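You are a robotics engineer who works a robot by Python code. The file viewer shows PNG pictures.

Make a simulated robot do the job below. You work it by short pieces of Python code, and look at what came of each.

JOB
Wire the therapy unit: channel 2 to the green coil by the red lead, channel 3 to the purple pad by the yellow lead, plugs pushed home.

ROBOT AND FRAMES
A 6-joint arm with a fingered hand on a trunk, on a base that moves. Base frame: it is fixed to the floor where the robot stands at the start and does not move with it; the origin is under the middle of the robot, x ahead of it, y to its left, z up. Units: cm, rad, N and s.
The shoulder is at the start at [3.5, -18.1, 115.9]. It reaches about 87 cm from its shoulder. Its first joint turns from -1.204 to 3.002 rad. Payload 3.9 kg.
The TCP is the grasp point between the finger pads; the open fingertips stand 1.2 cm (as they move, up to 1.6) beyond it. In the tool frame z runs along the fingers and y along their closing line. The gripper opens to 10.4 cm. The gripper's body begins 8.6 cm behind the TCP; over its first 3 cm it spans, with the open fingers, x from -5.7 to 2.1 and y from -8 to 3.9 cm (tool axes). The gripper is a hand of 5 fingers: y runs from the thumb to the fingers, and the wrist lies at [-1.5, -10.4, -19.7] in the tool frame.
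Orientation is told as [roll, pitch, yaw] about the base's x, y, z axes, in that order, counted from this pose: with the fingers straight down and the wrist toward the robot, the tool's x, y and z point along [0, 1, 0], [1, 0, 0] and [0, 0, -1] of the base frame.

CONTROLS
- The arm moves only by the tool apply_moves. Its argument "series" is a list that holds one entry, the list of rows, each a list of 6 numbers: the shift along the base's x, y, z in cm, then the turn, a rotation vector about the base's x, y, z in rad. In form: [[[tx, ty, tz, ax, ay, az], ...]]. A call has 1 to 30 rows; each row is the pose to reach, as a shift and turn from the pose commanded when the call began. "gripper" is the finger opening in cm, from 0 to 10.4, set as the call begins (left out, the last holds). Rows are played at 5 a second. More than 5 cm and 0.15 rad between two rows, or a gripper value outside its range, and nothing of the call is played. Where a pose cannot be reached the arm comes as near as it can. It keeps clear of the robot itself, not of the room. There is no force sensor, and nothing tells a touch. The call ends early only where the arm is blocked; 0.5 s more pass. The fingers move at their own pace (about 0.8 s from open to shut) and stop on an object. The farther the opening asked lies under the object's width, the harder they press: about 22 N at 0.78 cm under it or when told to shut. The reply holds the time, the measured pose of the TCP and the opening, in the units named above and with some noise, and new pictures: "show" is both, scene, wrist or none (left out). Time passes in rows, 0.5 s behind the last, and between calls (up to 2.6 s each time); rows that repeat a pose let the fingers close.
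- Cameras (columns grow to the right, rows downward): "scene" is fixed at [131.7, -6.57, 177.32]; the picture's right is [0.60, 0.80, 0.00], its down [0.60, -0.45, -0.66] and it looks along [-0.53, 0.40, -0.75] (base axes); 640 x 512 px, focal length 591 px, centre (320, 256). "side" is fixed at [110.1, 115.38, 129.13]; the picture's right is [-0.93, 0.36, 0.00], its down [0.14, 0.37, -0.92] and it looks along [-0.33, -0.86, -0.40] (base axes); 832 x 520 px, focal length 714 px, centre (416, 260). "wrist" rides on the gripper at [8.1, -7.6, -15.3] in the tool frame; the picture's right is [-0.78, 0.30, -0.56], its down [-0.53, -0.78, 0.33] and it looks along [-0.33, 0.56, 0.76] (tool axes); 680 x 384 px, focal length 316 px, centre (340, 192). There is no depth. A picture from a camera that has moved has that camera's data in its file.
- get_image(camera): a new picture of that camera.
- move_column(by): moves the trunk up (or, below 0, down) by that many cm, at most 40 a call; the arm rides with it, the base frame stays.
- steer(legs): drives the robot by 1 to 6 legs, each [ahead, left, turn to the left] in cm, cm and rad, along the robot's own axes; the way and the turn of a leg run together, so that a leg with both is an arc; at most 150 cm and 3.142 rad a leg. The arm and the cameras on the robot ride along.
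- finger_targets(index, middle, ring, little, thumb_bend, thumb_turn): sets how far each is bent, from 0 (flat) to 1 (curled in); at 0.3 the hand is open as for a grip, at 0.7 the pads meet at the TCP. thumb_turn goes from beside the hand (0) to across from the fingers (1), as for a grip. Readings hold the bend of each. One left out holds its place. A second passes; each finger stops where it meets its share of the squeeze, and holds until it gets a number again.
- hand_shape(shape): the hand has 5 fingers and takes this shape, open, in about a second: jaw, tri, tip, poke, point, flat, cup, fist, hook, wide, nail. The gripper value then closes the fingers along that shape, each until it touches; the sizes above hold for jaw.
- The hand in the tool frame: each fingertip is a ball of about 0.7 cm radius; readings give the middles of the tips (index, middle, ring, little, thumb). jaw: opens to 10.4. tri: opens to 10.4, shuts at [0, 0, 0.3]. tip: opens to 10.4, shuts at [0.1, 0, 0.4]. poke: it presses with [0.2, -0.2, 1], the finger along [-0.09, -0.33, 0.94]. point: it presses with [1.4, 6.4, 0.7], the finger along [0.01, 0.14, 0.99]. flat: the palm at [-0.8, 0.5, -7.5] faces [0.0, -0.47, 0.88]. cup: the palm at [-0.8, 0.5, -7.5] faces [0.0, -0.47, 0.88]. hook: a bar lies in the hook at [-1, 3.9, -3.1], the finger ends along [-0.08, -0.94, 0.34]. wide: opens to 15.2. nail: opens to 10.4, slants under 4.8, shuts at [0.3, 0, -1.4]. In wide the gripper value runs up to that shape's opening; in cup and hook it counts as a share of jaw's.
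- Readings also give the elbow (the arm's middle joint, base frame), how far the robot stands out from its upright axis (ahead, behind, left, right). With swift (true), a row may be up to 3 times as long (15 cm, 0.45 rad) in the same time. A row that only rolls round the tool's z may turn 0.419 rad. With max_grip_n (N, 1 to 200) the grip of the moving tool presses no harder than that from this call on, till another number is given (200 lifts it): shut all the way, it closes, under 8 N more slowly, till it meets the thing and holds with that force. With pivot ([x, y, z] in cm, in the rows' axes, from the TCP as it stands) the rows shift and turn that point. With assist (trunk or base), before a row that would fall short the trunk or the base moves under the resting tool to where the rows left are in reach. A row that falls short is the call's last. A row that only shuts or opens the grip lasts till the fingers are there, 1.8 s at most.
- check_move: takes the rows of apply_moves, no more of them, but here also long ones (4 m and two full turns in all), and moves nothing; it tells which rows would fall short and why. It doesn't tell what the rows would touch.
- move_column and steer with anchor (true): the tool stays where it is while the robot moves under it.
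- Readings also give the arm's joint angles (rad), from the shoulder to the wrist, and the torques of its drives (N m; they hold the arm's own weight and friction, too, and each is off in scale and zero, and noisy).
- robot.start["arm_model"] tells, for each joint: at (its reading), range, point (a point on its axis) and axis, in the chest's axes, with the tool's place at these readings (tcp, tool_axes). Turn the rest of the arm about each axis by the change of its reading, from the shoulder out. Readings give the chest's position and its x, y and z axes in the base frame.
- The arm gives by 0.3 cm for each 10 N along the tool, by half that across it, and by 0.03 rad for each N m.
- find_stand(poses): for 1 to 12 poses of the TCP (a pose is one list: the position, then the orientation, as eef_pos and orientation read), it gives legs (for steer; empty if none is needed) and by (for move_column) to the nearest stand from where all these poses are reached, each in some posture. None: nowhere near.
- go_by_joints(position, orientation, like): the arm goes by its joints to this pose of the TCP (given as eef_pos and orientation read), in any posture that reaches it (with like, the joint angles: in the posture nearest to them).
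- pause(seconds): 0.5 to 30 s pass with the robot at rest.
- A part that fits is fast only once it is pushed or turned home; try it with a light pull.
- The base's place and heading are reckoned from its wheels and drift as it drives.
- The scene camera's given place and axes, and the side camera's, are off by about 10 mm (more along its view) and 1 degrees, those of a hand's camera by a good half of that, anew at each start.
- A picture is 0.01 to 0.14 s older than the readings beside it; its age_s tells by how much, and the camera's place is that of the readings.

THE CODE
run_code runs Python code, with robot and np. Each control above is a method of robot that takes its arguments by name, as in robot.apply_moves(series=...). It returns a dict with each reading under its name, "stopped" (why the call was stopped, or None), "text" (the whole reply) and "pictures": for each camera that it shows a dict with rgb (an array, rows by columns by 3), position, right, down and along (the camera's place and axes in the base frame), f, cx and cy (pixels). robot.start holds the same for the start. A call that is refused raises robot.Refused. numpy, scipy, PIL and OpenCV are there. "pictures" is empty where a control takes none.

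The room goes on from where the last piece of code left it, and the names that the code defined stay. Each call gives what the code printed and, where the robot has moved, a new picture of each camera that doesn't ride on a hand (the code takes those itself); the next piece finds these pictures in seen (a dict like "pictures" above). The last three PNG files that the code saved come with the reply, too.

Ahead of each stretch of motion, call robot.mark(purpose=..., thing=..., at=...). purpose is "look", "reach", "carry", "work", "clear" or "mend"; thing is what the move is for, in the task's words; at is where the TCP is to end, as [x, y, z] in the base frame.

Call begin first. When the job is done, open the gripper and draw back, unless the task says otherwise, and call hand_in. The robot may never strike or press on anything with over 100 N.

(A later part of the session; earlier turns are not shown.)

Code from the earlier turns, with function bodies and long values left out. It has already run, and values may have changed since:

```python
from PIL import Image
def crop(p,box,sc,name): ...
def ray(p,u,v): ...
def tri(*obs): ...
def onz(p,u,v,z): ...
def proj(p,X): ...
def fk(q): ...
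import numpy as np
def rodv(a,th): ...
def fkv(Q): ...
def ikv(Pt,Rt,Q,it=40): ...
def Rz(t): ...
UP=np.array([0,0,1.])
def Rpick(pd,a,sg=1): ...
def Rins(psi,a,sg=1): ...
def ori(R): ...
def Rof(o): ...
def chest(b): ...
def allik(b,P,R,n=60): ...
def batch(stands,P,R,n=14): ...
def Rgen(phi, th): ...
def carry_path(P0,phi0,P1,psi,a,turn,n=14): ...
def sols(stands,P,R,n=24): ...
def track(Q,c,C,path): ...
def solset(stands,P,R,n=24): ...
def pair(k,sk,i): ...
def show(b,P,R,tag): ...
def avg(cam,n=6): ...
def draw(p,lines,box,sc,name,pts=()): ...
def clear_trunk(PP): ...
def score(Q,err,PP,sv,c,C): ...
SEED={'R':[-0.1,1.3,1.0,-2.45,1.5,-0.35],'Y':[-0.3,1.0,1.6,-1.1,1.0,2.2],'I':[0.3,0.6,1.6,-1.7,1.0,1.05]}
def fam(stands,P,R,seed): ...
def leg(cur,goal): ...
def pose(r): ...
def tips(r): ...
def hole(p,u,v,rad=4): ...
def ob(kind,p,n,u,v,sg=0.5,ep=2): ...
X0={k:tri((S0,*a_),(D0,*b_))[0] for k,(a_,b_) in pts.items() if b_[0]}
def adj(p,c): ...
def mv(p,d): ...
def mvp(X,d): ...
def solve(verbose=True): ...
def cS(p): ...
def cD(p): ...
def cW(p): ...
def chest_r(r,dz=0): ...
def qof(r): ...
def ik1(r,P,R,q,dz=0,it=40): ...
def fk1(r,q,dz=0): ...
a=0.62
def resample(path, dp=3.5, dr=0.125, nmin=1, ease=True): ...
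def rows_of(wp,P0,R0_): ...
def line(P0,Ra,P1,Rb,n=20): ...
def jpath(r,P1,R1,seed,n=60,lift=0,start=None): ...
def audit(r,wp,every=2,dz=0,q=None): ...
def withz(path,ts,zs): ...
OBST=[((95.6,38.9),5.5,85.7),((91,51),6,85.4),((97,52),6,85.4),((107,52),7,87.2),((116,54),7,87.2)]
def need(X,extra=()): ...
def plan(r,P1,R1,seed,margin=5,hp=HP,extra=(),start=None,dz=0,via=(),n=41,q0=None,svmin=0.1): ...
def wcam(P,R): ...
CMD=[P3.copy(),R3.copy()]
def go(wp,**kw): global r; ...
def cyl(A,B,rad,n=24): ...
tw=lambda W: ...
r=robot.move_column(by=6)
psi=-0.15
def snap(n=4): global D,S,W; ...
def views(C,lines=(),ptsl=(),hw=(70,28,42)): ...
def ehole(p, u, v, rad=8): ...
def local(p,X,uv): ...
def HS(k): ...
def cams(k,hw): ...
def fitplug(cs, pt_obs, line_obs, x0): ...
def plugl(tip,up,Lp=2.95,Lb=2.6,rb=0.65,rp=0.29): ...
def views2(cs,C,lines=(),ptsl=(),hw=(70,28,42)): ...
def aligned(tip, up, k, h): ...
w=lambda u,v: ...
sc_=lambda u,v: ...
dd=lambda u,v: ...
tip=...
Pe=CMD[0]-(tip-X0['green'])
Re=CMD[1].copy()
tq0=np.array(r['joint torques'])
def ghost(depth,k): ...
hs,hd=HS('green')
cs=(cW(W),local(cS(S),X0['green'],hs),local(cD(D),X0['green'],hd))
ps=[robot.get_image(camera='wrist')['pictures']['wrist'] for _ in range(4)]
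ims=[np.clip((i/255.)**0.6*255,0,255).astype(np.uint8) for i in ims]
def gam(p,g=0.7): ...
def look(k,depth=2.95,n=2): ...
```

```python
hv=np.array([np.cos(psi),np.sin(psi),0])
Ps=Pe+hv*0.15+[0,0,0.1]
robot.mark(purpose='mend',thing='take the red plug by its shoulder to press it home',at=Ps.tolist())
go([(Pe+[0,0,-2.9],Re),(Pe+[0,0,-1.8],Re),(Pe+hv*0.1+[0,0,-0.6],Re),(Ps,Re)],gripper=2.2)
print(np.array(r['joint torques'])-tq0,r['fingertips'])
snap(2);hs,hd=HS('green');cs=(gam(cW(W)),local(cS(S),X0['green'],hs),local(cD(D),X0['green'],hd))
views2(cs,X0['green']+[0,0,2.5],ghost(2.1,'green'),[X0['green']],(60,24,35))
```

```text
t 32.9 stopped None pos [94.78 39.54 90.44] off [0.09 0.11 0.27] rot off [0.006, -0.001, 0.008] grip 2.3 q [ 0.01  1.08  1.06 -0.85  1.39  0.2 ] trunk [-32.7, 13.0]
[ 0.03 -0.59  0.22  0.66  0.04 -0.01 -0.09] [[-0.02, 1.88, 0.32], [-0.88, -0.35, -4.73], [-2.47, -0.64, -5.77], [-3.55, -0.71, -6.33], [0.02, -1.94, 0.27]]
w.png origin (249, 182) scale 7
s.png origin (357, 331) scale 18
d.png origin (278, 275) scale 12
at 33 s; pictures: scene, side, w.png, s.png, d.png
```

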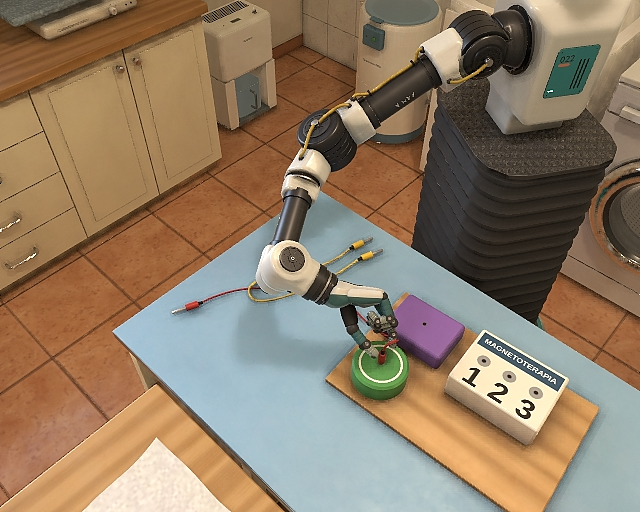

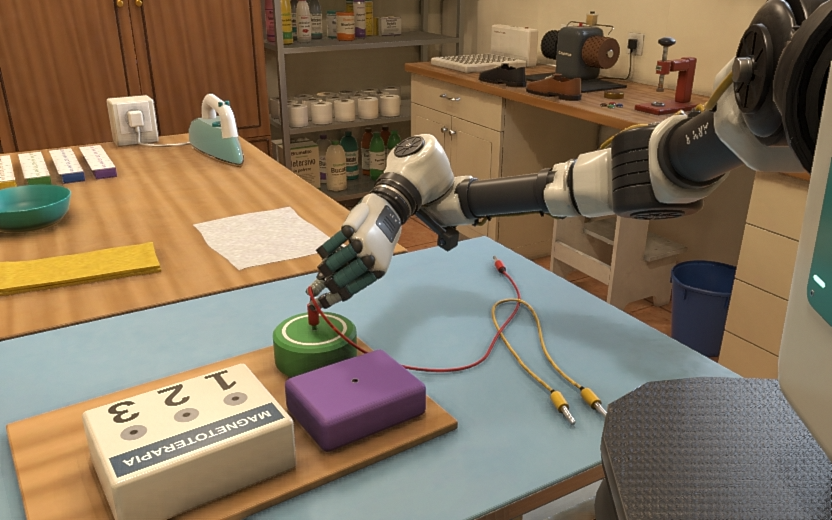

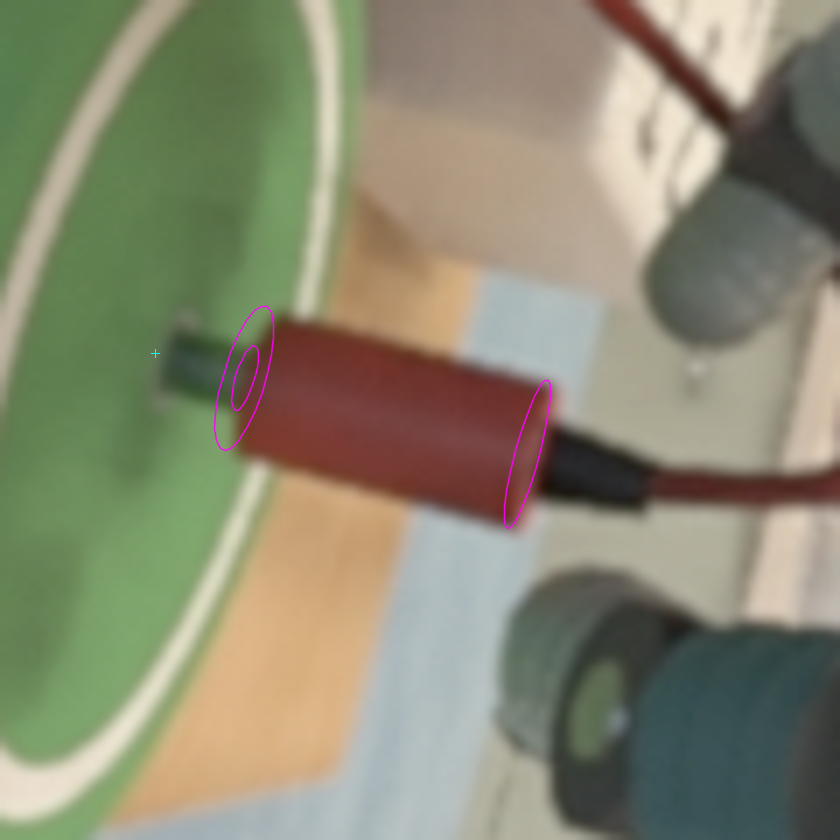

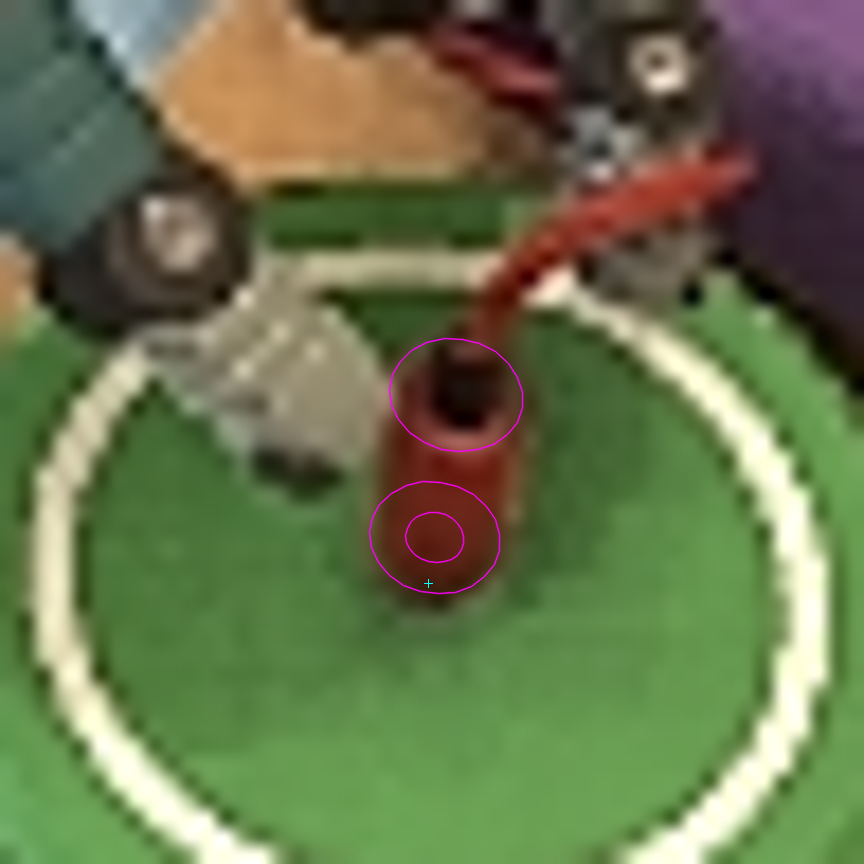

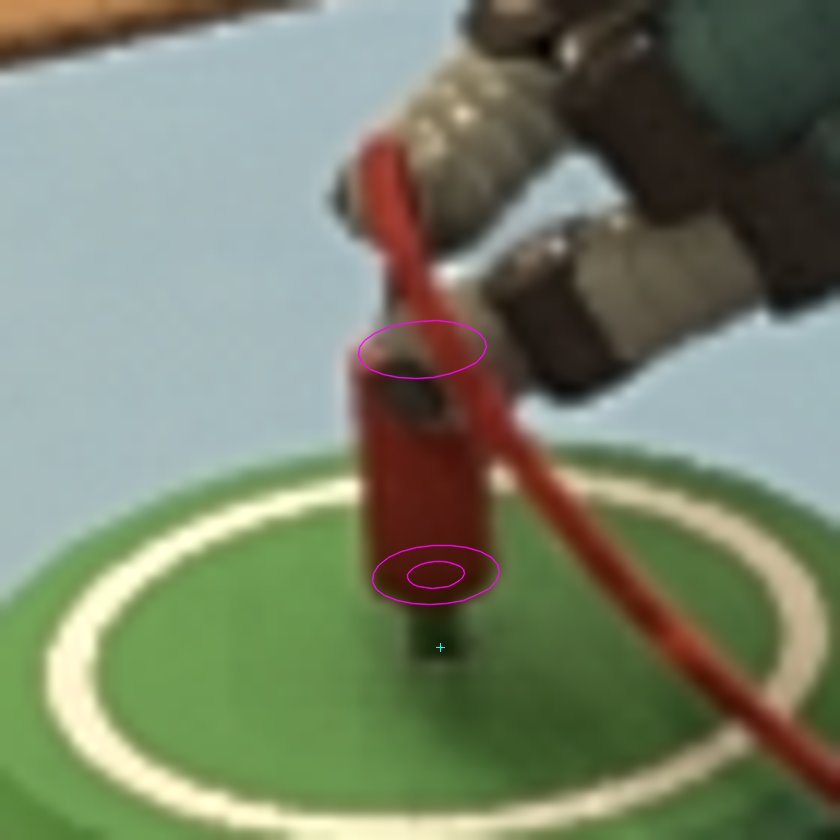

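```python
w=lambda u,v:(249+u/7,182+v/7);sc_=lambda u,v:(357+u/18,331+v/18);dd=lambda u,v:(278+u/12,275+v/12)
cs=cams('green',w(176,360));lv=np.cross(UP,hv);Bh=np.array([hv,lv,UP])
for nm,(a1,a2,a3) in dict(index=((712,280),(650,245),(442,358)),thumb=((580,660),(315,420),(412,190)),shoulder=((536,457),(463,402),(417,358))).items():
    x,e=tri((cs[0],*w(*a1)),(cs[1],*sc_(*a2)),(cs[2],*dd(*a3)));print(nm,Bh@(x-X0['green']),e)
print((tips(r)[[0,4]]-X0['green'])@Bh.T)
```

```text
index [-0.05  2.15  4.38] [0.06, 0.06, 0.03]
thumb [-0.06 -1.7   4.31] [0.09, 0.06, 0.12]
shoulder [0.06 0.03 3.35] [0.03, 0.02, 0.02]
[[-0.21  2.09  4.59]
 [-0.24 -1.73  4.5 ]]
at 33 s; pictures: none, as the robot has not moved
```

```python
Pc=CMD[0]+hv*0.13-lv*0.12     # tips 4.35 above the coil at this pose
robot.mark(purpose='work',thing='press the red plug home in the green coil',at=(Pc-[0,0,1.8]).tolist())
go([(Pc+[0,0,z],Re) for z in (-0.15,-0.3,-0.55,-0.85,-1.15,-1.45,-1.75)],gripper=0.3)
print(np.array(r['joint torques'])-tq0,r['fingertips'])
look('green')
```

```text
t 34.8 stopped None pos [94.95 39.25 89.03] off [ 0.15 -0.04  0.61] rot off [0.007, -0.008, 0.009] grip 0.46 q [ 0.05  1.04  1.   -0.9   1.43  0.18] trunk [-32.7, 13.0]
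[-2.58 -3.03  0.02 -0.96 -1.54 -0.47  0.14] [[0.16, 0.82, 0.38], [-0.88, -0.23, -5.55], [-2.49, -0.57, -6.14], [-3.6, -0.73, -6.76], [-0.14, -0.99, 0.24]]
w.png origin (263, 191) scale 8
s.png origin (357, 334) scale 18
d.png origin (284, 288) scale 14
at 35 s; pictures: scene, side, w.png, s.png, d.png
```

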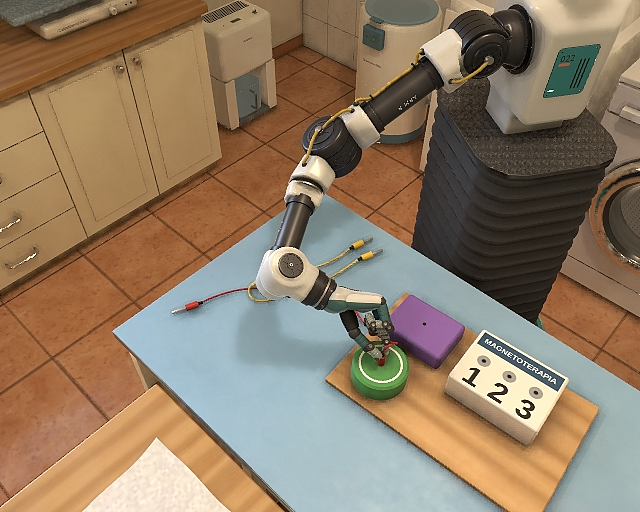

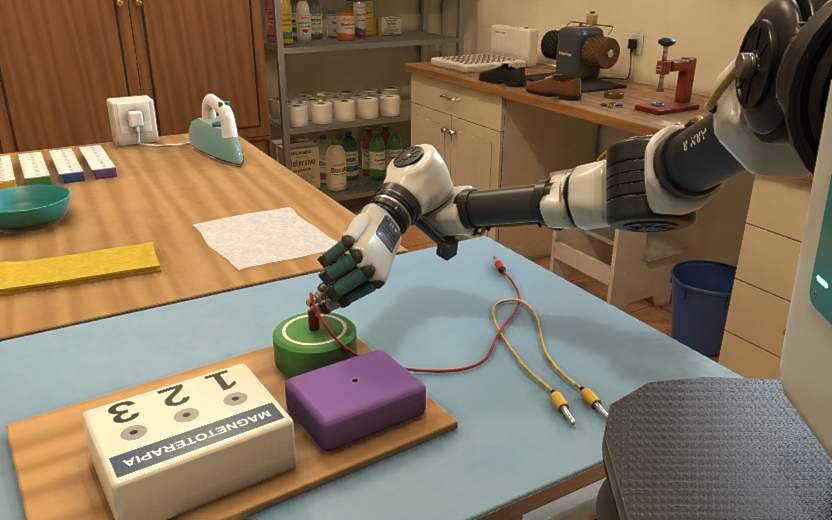

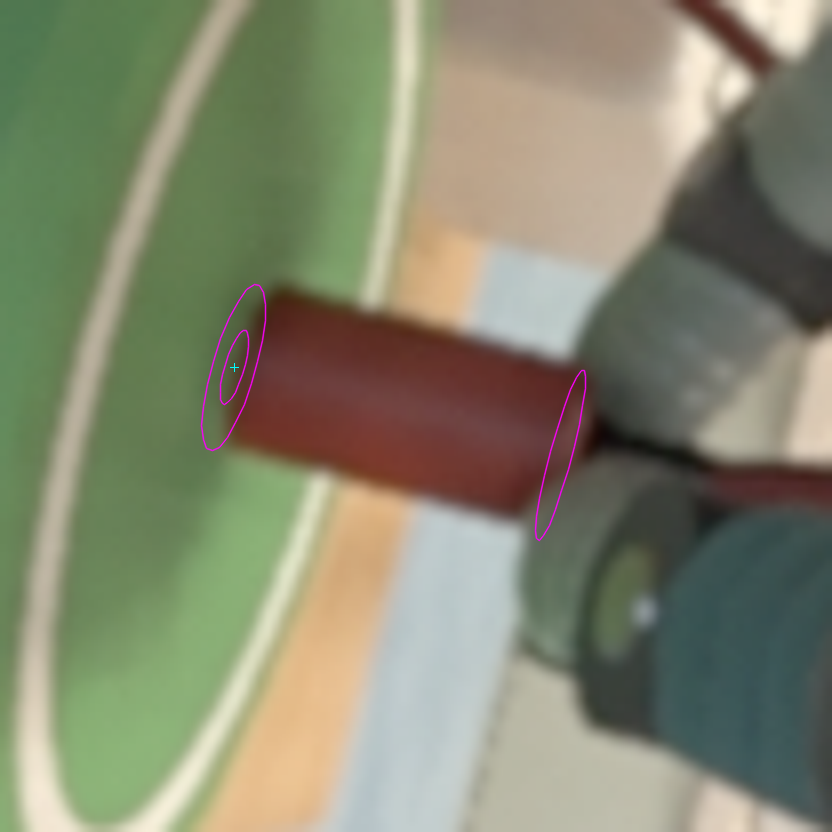

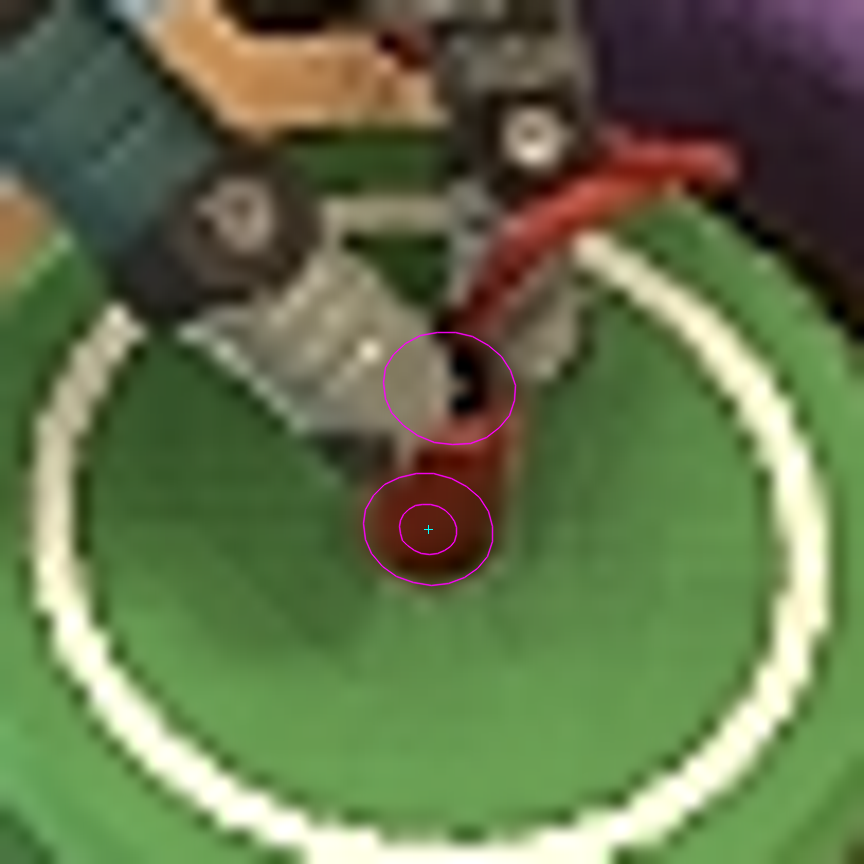

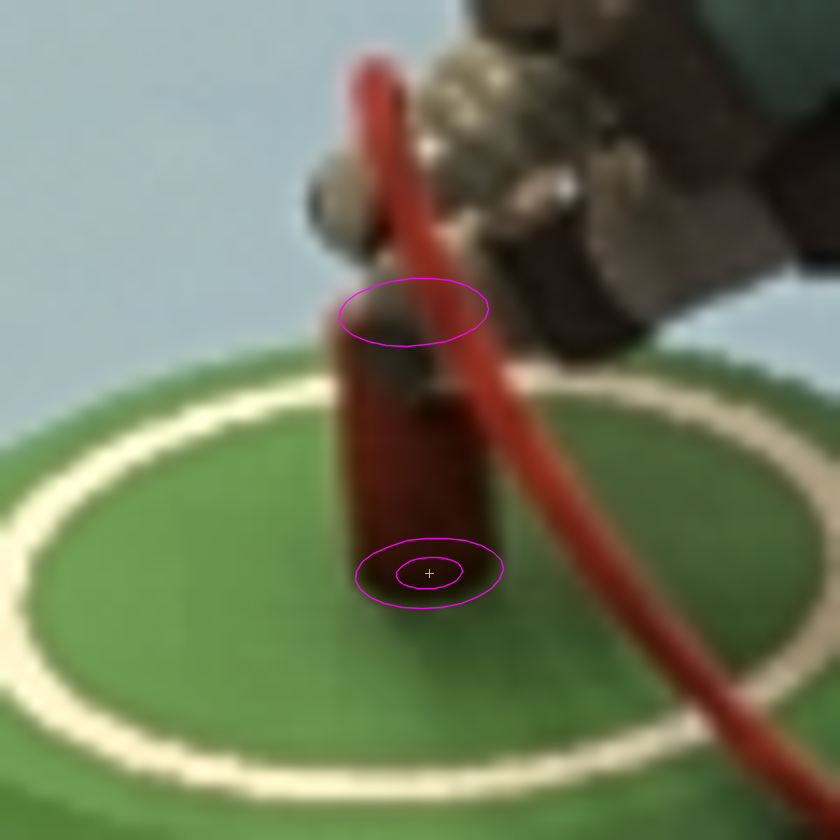

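```python
go([(Pc+[0,0,z],Re) for z in (-2.0,-2.0)])
print(np.array(r['joint torques'])-tq0,r['fingertips'])
Wp=gam(avg('wrist',2));Dp=avg('side',2)
robot.mark(purpose='work',thing='light pull on the red plug in the green coil',at=(Pc-[0,0,0.8]).tolist())
go([(Pc+[0,0,z],Re) for z in (-1.5,-1.1,-0.8)])
print(np.array(r['joint torques'])-tq0,r['fingertips'])
look('green')
A=np.array(Image.fromarray(Dp['rgb']).crop((294,290,334,340)).resize((560,700),Image.BICUBIC));B=np.array(Image.fromarray(D['rgb']).crop((294,290,334,340)).resize((560,700),Image.BICUBIC))
Image.fromarray(np.hstack([A,B])).save('d.png')
```

```text
t 35.4 stopped None pos [94.81 39.33 88.99] off [0.01 0.04 0.82] rot off [0.006, -0.008, 0.011] grip 0.49 q [ 0.06  1.03  0.99 -0.91  1.43  0.17] trunk [-32.7, 13.0]
[-2.7  -3.94 -0.04 -2.02 -2.09 -0.38  0.14] [[0.16, 0.82, 0.38], [-0.85, -0.29, -5.66], [-2.5, -0.61, -6.36], [-3.6, -0.73, -6.76], [-0.05, -1.0, 0.24]]
t 37.2 stopped None pos [94.8  39.27 89.56] off [-0.   -0.02  0.19] rot off [0.007, -0.0, 0.009] grip 0.4 q [ 0.04  1.06  1.02 -0.89  1.42  0.2 ] trunk [-32.7, 13.0]
[ 3.07  0.05  0.08  0.77  0.76 -0.28 -0.21] [[0.16, 0.82, 0.38], [-0.86, -0.15, -5.24], [-2.47, -0.58, -6.08], [-3.55, -0.66, -6.62], [0.07, -0.88, 0.22]]
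w.png origin (257, 186) scale 8
s.png origin (357, 334) scale 18
d.png origin (284, 288) scale 14
at 37 s; pictures: scene, side, w.png, s.png, d.png
```

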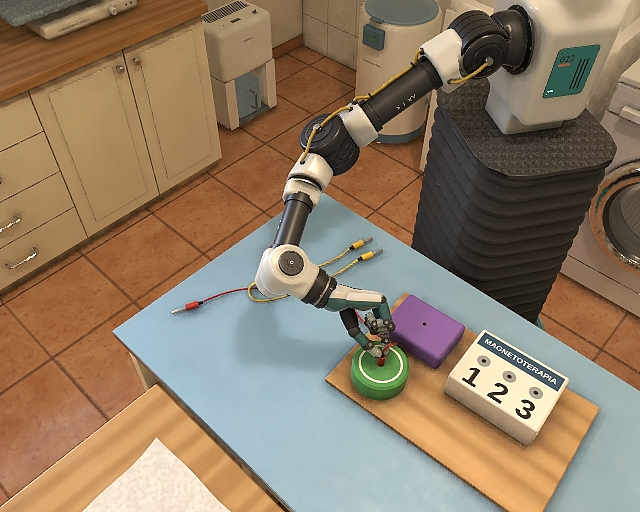

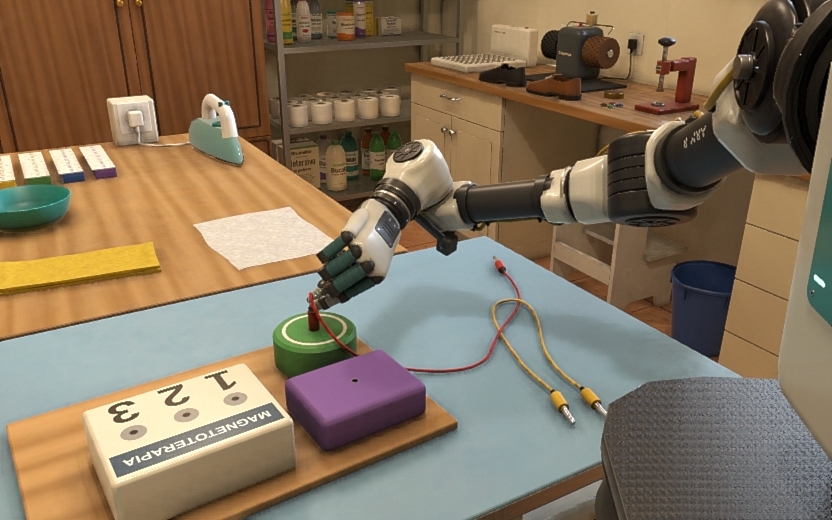

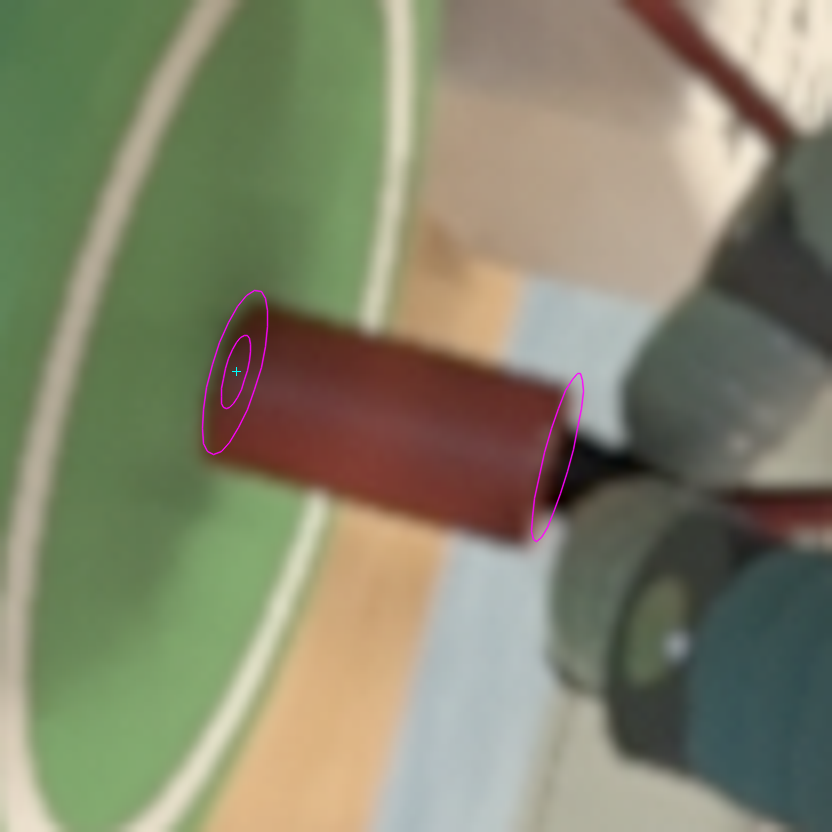

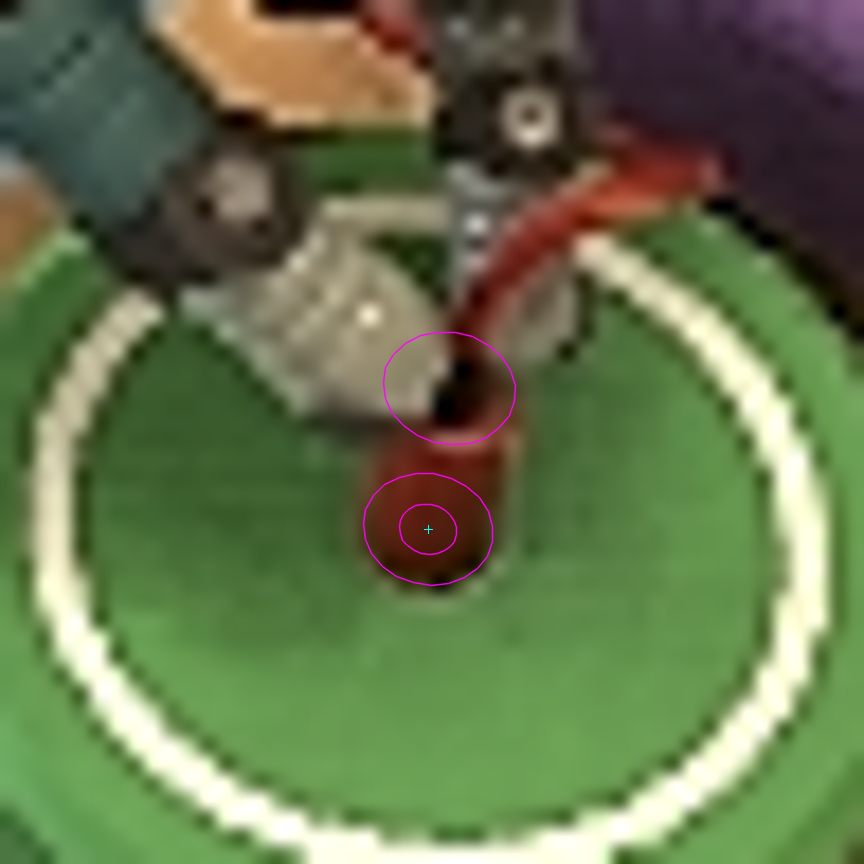

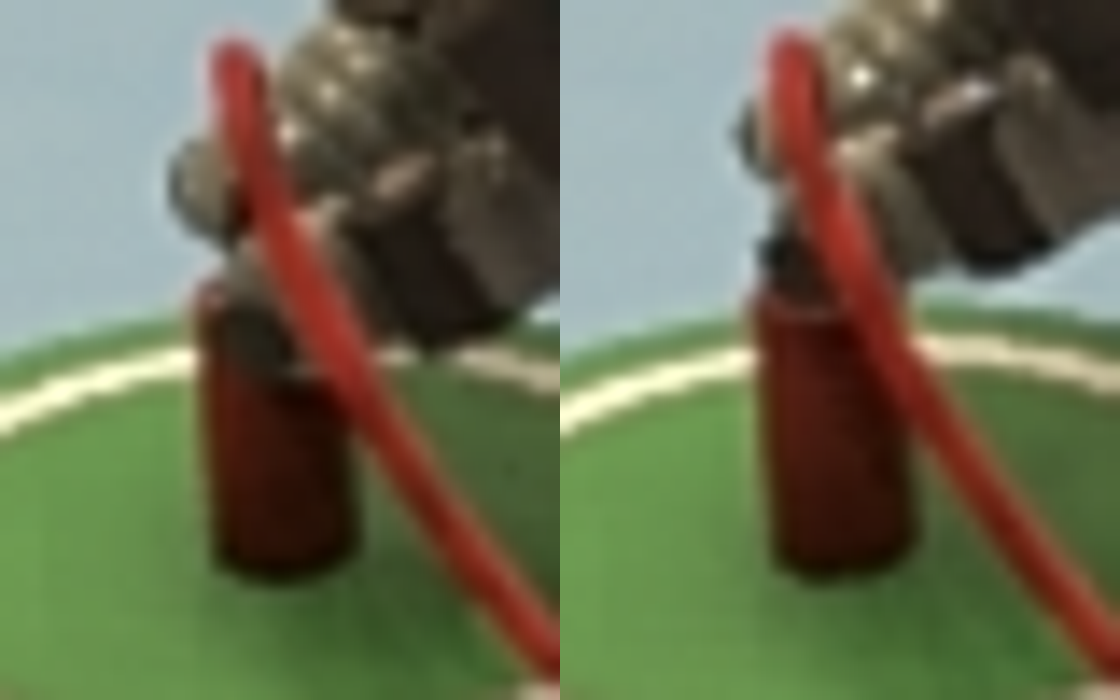

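```python
robot.mark(purpose='work',thing='light pull on the red plug in the green coil',at=(Pc-[0,0,2.3]).tolist())
go([(Pc+[0,0,z],Re) for z in (-1.0,-1.9,-2.7)],gripper=2.0)
go([(Pc+[0,0,-2.7],Re)]*2,gripper=0.5,max_grip_n=6)
t1=np.array(r['joint torques']);print(t1-tq0,r['fingertips'])
Dp=avg('side',2)
go([(Pc+[0,0,z],Re) for z in (-2.5,-2.3)])
print(np.array(r['joint torques'])-tq0,r['fingertips'])
look('green')
def pairpic(A,B,box,nm,sc=14):
    f=lambda p:np.array(Image.fromarray(p['rgb']).crop(box).resize(((box[2]-box[0])*sc,(box[3]-box[1])*sc),Image.BICUBIC))
    Image.fromarray(np.hstack([f(A),f(B)])).save(nm)
pairpic(Dp,D,(294,290,334,340),'d.png')
```

```text
t 38.3 stopped None pos [94.96 39.2  87.7 ] off [ 0.16 -0.09  0.23] rot off [0.007, -0.001, 0.008] grip 2.1 q [ 0.07  1.01  0.96 -0.94  1.44  0.16] trunk [-32.7, 13.0]
t 39.6 stopped None pos [94.93 39.21 87.68] off [ 0.13 -0.08  0.21] rot off [0.005, 0.0, 0.01] grip 0.94 q [ 0.07  1.01  0.96 -0.94  1.44  0.16] trunk [-32.7, 13.0]
[ 1.13 -1.23 -0.13  0.72 -0.14  0.17 -0.02] [[0.1, 1.16, 0.35], [-0.79, -0.24, -5.34], [-2.49, -0.69, -6.02], [-3.61, -0.8, -6.71], [0.02, -1.19, 0.32]]
t 40.5 stopped None pos [94.95 39.18 87.94] off [ 0.15 -0.11  0.07] rot off [0.006, 0.0, 0.007] grip 1.06 q [ 0.07  1.02  0.98 -0.93  1.43  0.17] trunk [-32.7, 13.0]
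[ 2.46  1.4  -0.05  2.06  1.14  0.09 -0.17] [[0.1, 1.16, 0.35], [-0.78, -0.24, -5.91], [-2.45, -0.48, -6.5], [-3.74, -0.64, -7.01], [0.19, -1.34, 0.3]]
w.png origin (283, 195) scale 8
s.png origin (357, 334) scale 18
d.png origin (284, 288) scale 14
at 40 s; pictures: scene, side, w.png, s.png, d.png
```

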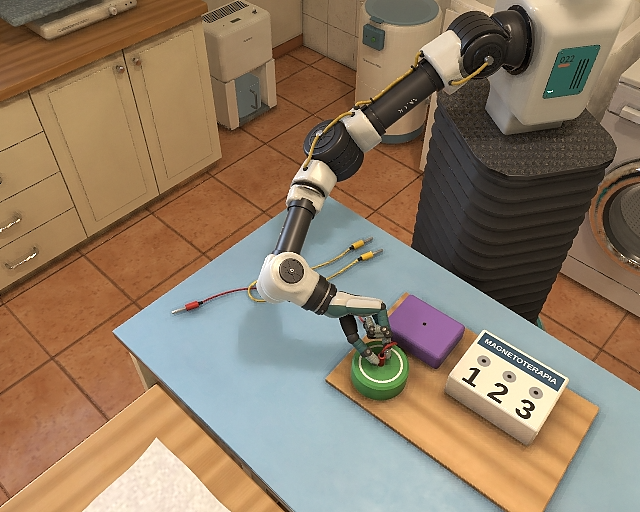

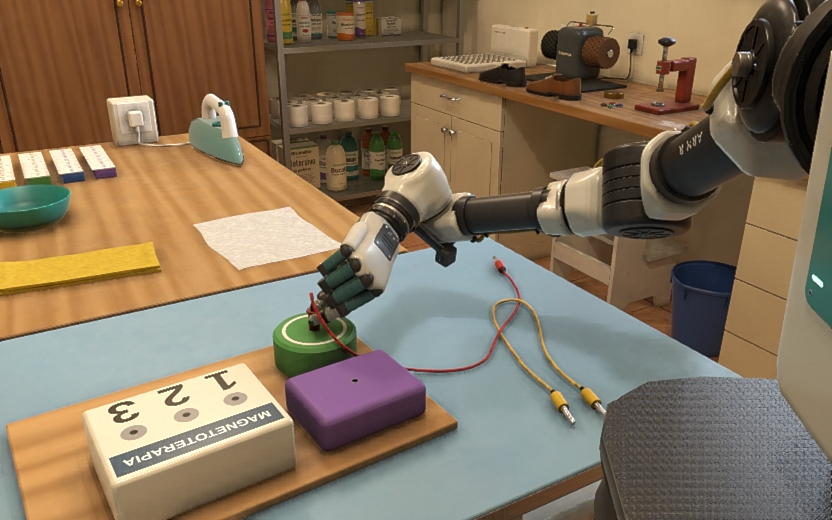

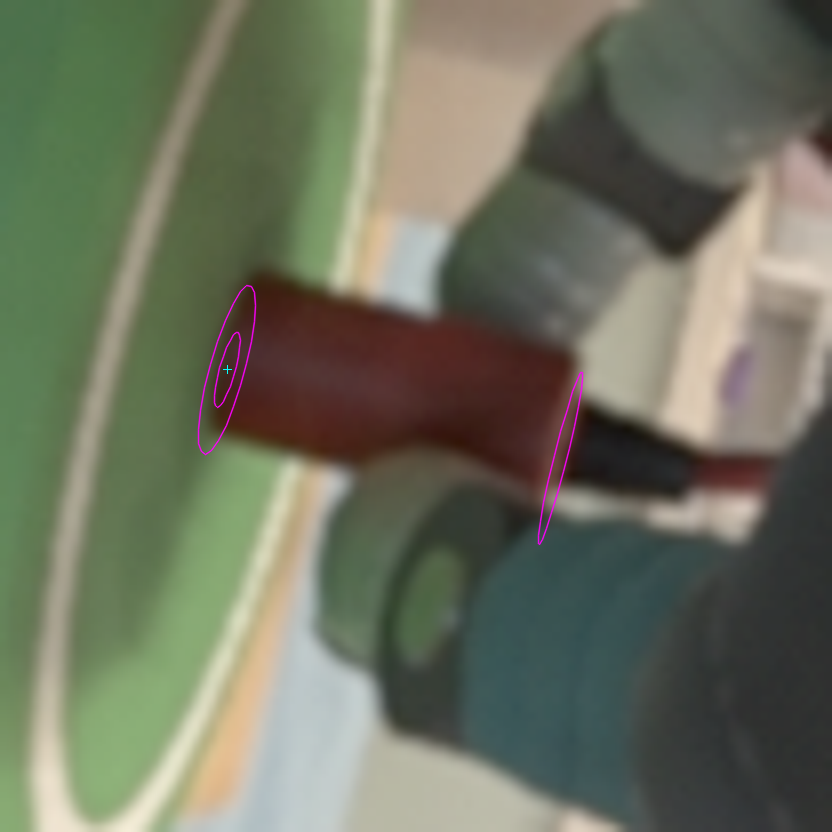

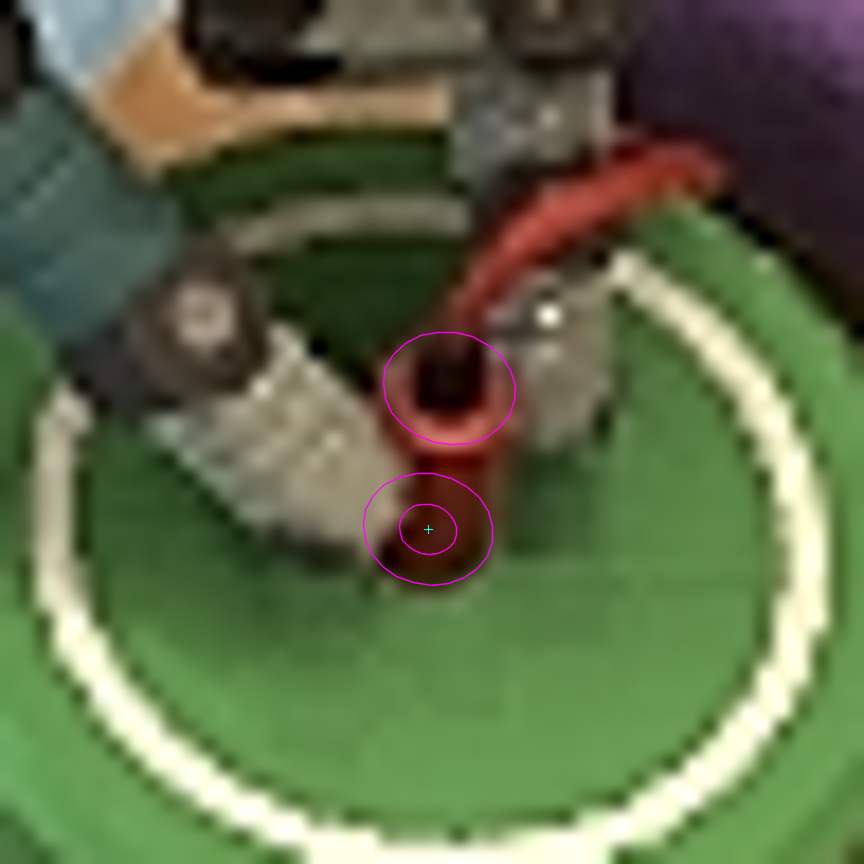

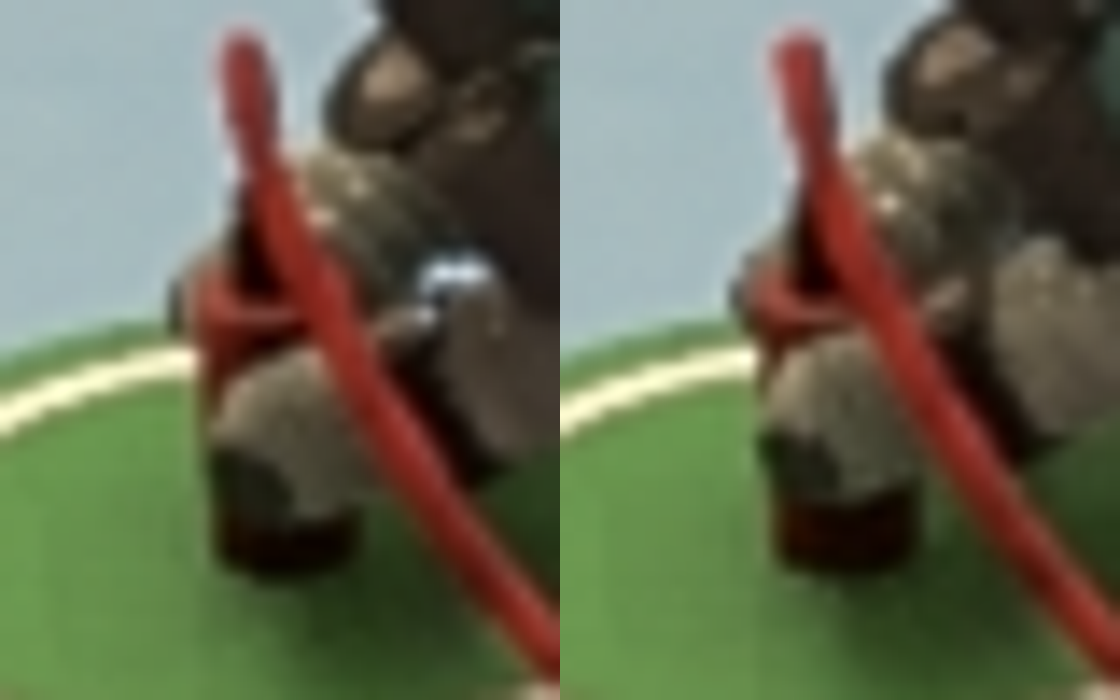

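```python
def plugmask(p,C,col,h=22):
    u,v=proj(p,C);x0,y0=int(u-h),int(v-h);im=p['rgb'][y0:y0+2*h,x0:x0+2*h].astype(float)
    return im,x0,y0
snap(4)
A=np.array([58.53,15.67,80.7]);B=np.array([59.86,21.47,80.7]);u_=(B-A)/np.linalg.norm(B-A)
draw(cS(S),plugl(A,u_),(160,285,230,335),14,'a.png');draw(cD(D),plugl(A,u_),(475,245,535,305),14,'b.png')
for ph in (-1.8,-1.9):
    for z in (81.1,85.5):
        print(*ik1(r,[59.5,20.1,z],Rgen(ph,a),SEED['R']))
```

```text
[-0.03  1.2   0.91 -2.7   1.44 -0.43] {'err': np.float64(0.0), 'lim': np.float64(0.16), 'sv': np.float64(0.19), 'trunk': np.float64(21.9), 'elb': array([ 58.27,  53.65, 110.06])}
[-0.17  1.34  1.01 -2.5   1.48 -0.38] {'err': np.float64(0.0), 'lim': np.float64(0.36), 'sv': np.float64(0.15), 'trunk': np.float64(24.5), 'elb': array([ 56.93,  52.66, 114.45])}
[ 0.11  1.15  0.82 -2.79  1.51 -0.44] {'err': np.float64(0.0), 'lim': np.float64(0.07), 'sv': np.float64(0.18), 'trunk': np.float64(21.1), 'elb': array([ 60.14,  53.52, 108.94])}
[-0.01  1.27  0.93 -2.63  1.57 -0.41] {'err': np.float64(0.0), 'lim': np.float64(0.23), 'sv': np.float64(0.16), 'trunk': np.float64(23.3), 'elb': array([ 58.25,  52.77, 112.41])}
at 40 s; pictures: a.png, b.png
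```

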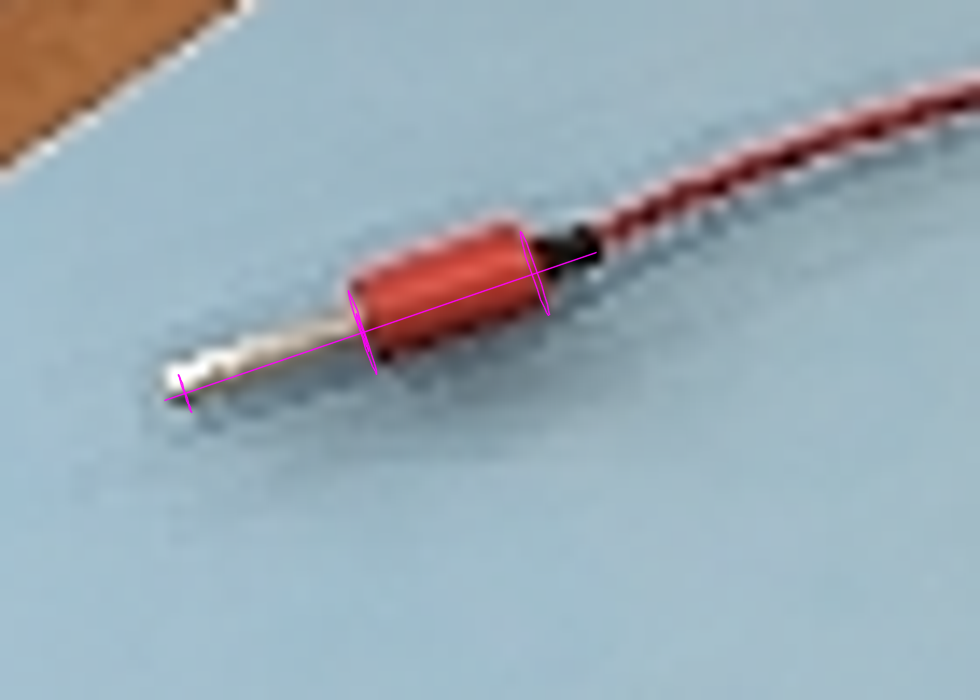

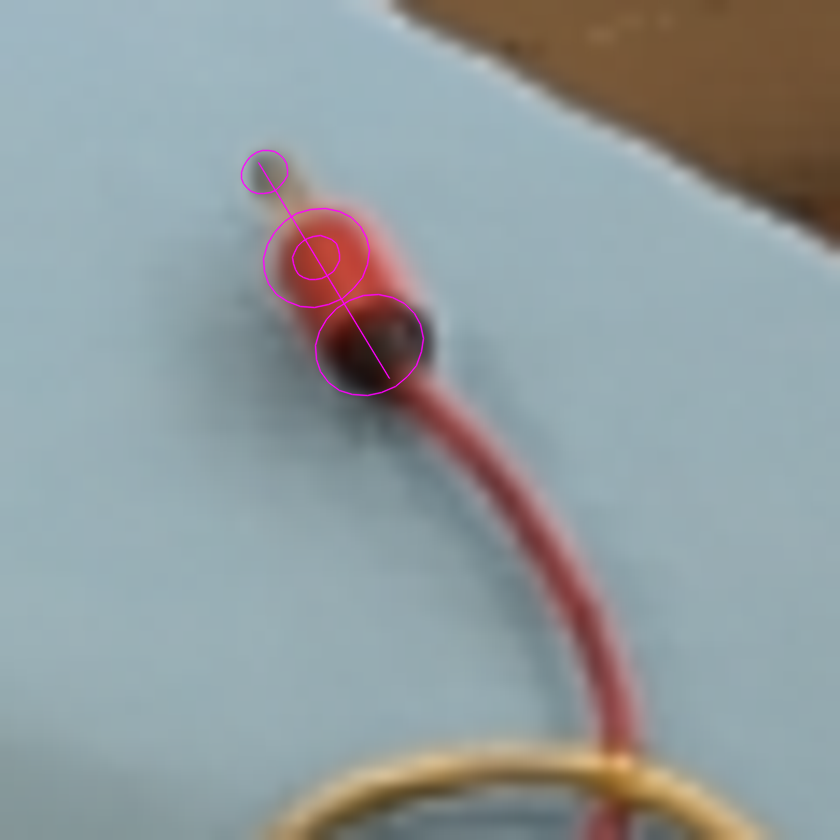

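```python
OBST.append(((95.2,39.3),1.0,91.5))
P1=CMD[0]-hv*3.5+UP*2.0
H=np.array([59.4,20.2,84.5]);RH=Rgen(-1.80,a)
OB0=OBST.pop()
p2=plan(r,H,RH,SEED['R'],margin=4,start=(P1,Re))
OBST.append(OB0)
path=line(CMD[0],Re,P1,Re,6)+p2[1:]
wp=resample(path,3.5,0.125);audit(r,wp)
print(robot.check_move(series=[rows_of(wp,*CMD)])['text'])
```

```text
goal [-0.15  1.31  0.99 -2.54  1.47 -0.39] {'err': 0.0, 'lim': 0.32, 'sv': 0.16, 'trunk': 24.0, 'elb': [57.03, 52.89, 113.5]}
min clearance [3.54 4.53 7.12 7.86 6.7  6.02 5.87 6.04 5.98 4.92 2.8 ]
0 [93.64 39.47 88.54] q [-0.02  1.06  1.02 -0.85  1.4   0.15] dq 0.09 err 0.00 sv 0.17 trunk 19.4 elbz 106 camz 91
2 [90.19 38.61 90.64] q [-0.16  1.22  1.07 -0.74  1.41  0.07] dq 0.11 err 0.00 sv 0.11 trunk 22.3 elbz 111 camz 94
4 [87.23 36.43 91.2 ] q [-0.06  1.27  0.99 -0.98  1.55  0.05] dq 0.12 err 0.00 sv 0.10 trunk 23.2 elbz 112 camz 98
6 [84.04 34.46 90.57] q [ 0.    1.3   0.96 -1.22  1.63  0.  ] dq 0.12 err 0.00 sv 0.10 trunk 23.9 elbz 113 camz 101
8 [80.63 32.22 89.6 ] q [ 0.03  1.33  0.96 -1.45  1.66 -0.06] dq 0.11 err 0.00 sv 0.10 trunk 24.4 elbz 114 camz 103
10 [76.78 29.76 88.92] q [ 0.03  1.36  0.97 -1.66  1.67 -0.13] dq 0.11 err 0.00 sv 0.10 trunk 24.8 elbz 115 camz 105
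12 [72.67 27.49 88.73] q [ 0.01  1.38  0.99 -1.86  1.68 -0.2 ] dq 0.10 err 0.00 sv 0.10 trunk 25.3 elbz 116 camz 106
14 [68.73 25.28 88.64] q [-0.03  1.4   1.02 -2.06  1.66 -0.27] dq 0.10 err 0.00 sv 0.10 trunk 25.5 elbz 116 camz 107
16 [64.74 22.81 87.81] q [-0.08  1.39  1.03 -2.27  1.61 -0.32] dq 0.11 err 0.00 sv 0.12 trunk 25.3 elbz 116 camz 106
18 [60.45 20.59 85.26] q [-0.14  1.33  1.   -2.49  1.5  -0.38] dq 0.10 err 0.00 sv 0.15 trunk 24.3 elbz 114 camz 103
19 [59.4 20.2 84.5] q [-0.15  1.31  0.99 -2.54  1.47 -0.39] dq 0.05 err 0.00 sv 0.16 trunk 24.0 elbz 114 camz 102
every row is in reach
fingertips at the last pose, as now bent (base frame): [[58.3, 20.1, 84.4], [60.7, 24.0, 89.0], [61.4, 25.7, 88.5], [61.8, 26.9, 88.2], [60.7, 19.5, 84.5]]
at 40 s; pictures: scene, side
```

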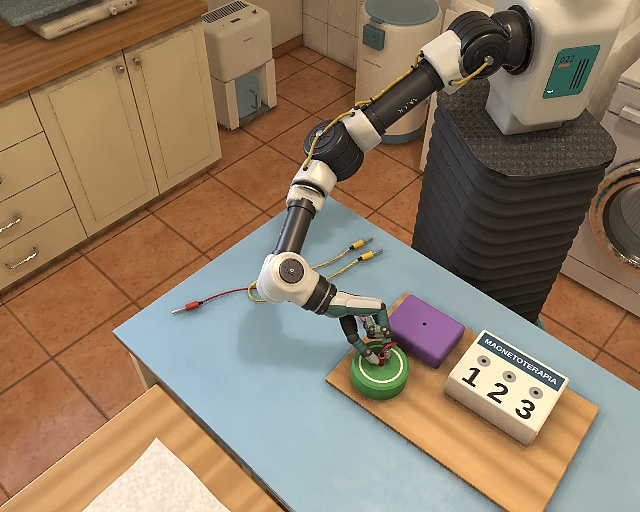

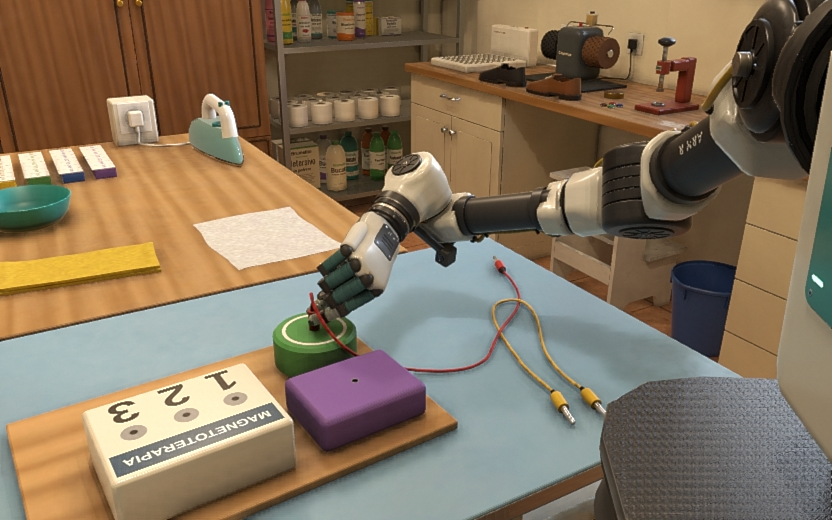

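```python
robot.mark(purpose='reach',thing='second plug of the red lead',at=[59.4,20.2,81.1])
go([(CMD[0]-hv*0.4+UP*0.2,Re)]+wp,gripper=2.6,max_grip_n=25)
snap(3);print(r['fingertips'],tw(W)[0])
draw(cW(W),plugl(A,u_),(260,170,420,320),7,'a.png',list(tips(r)[[0,4]]))
draw(cS(S),[],(160,270,240,350),12,'b.png',list(tips(r)[[0,4]]))
draw(cD(D),[],(270,270,400,390),8,'c.png')
```

```text
t 45.1 stopped None pos [59.43 20.04 84.72] off [ 0.03 -0.16  0.22] rot off [0.006, 0.003, 0.001] grip 2.7 q [-0.16  1.33  1.   -2.52  1.48 -0.39] trunk [-32.7, 13.0]
[[0.11, 1.97, 0.38], [-0.95, -0.39, -4.75], [-2.5, -0.7, -5.56], [-3.64, -0.71, -6.13], [0.0, -2.09, 0.28]] [59.44 20.13 84.53]
at 45 s; pictures: scene, side, a.png, b.png, c.png
```

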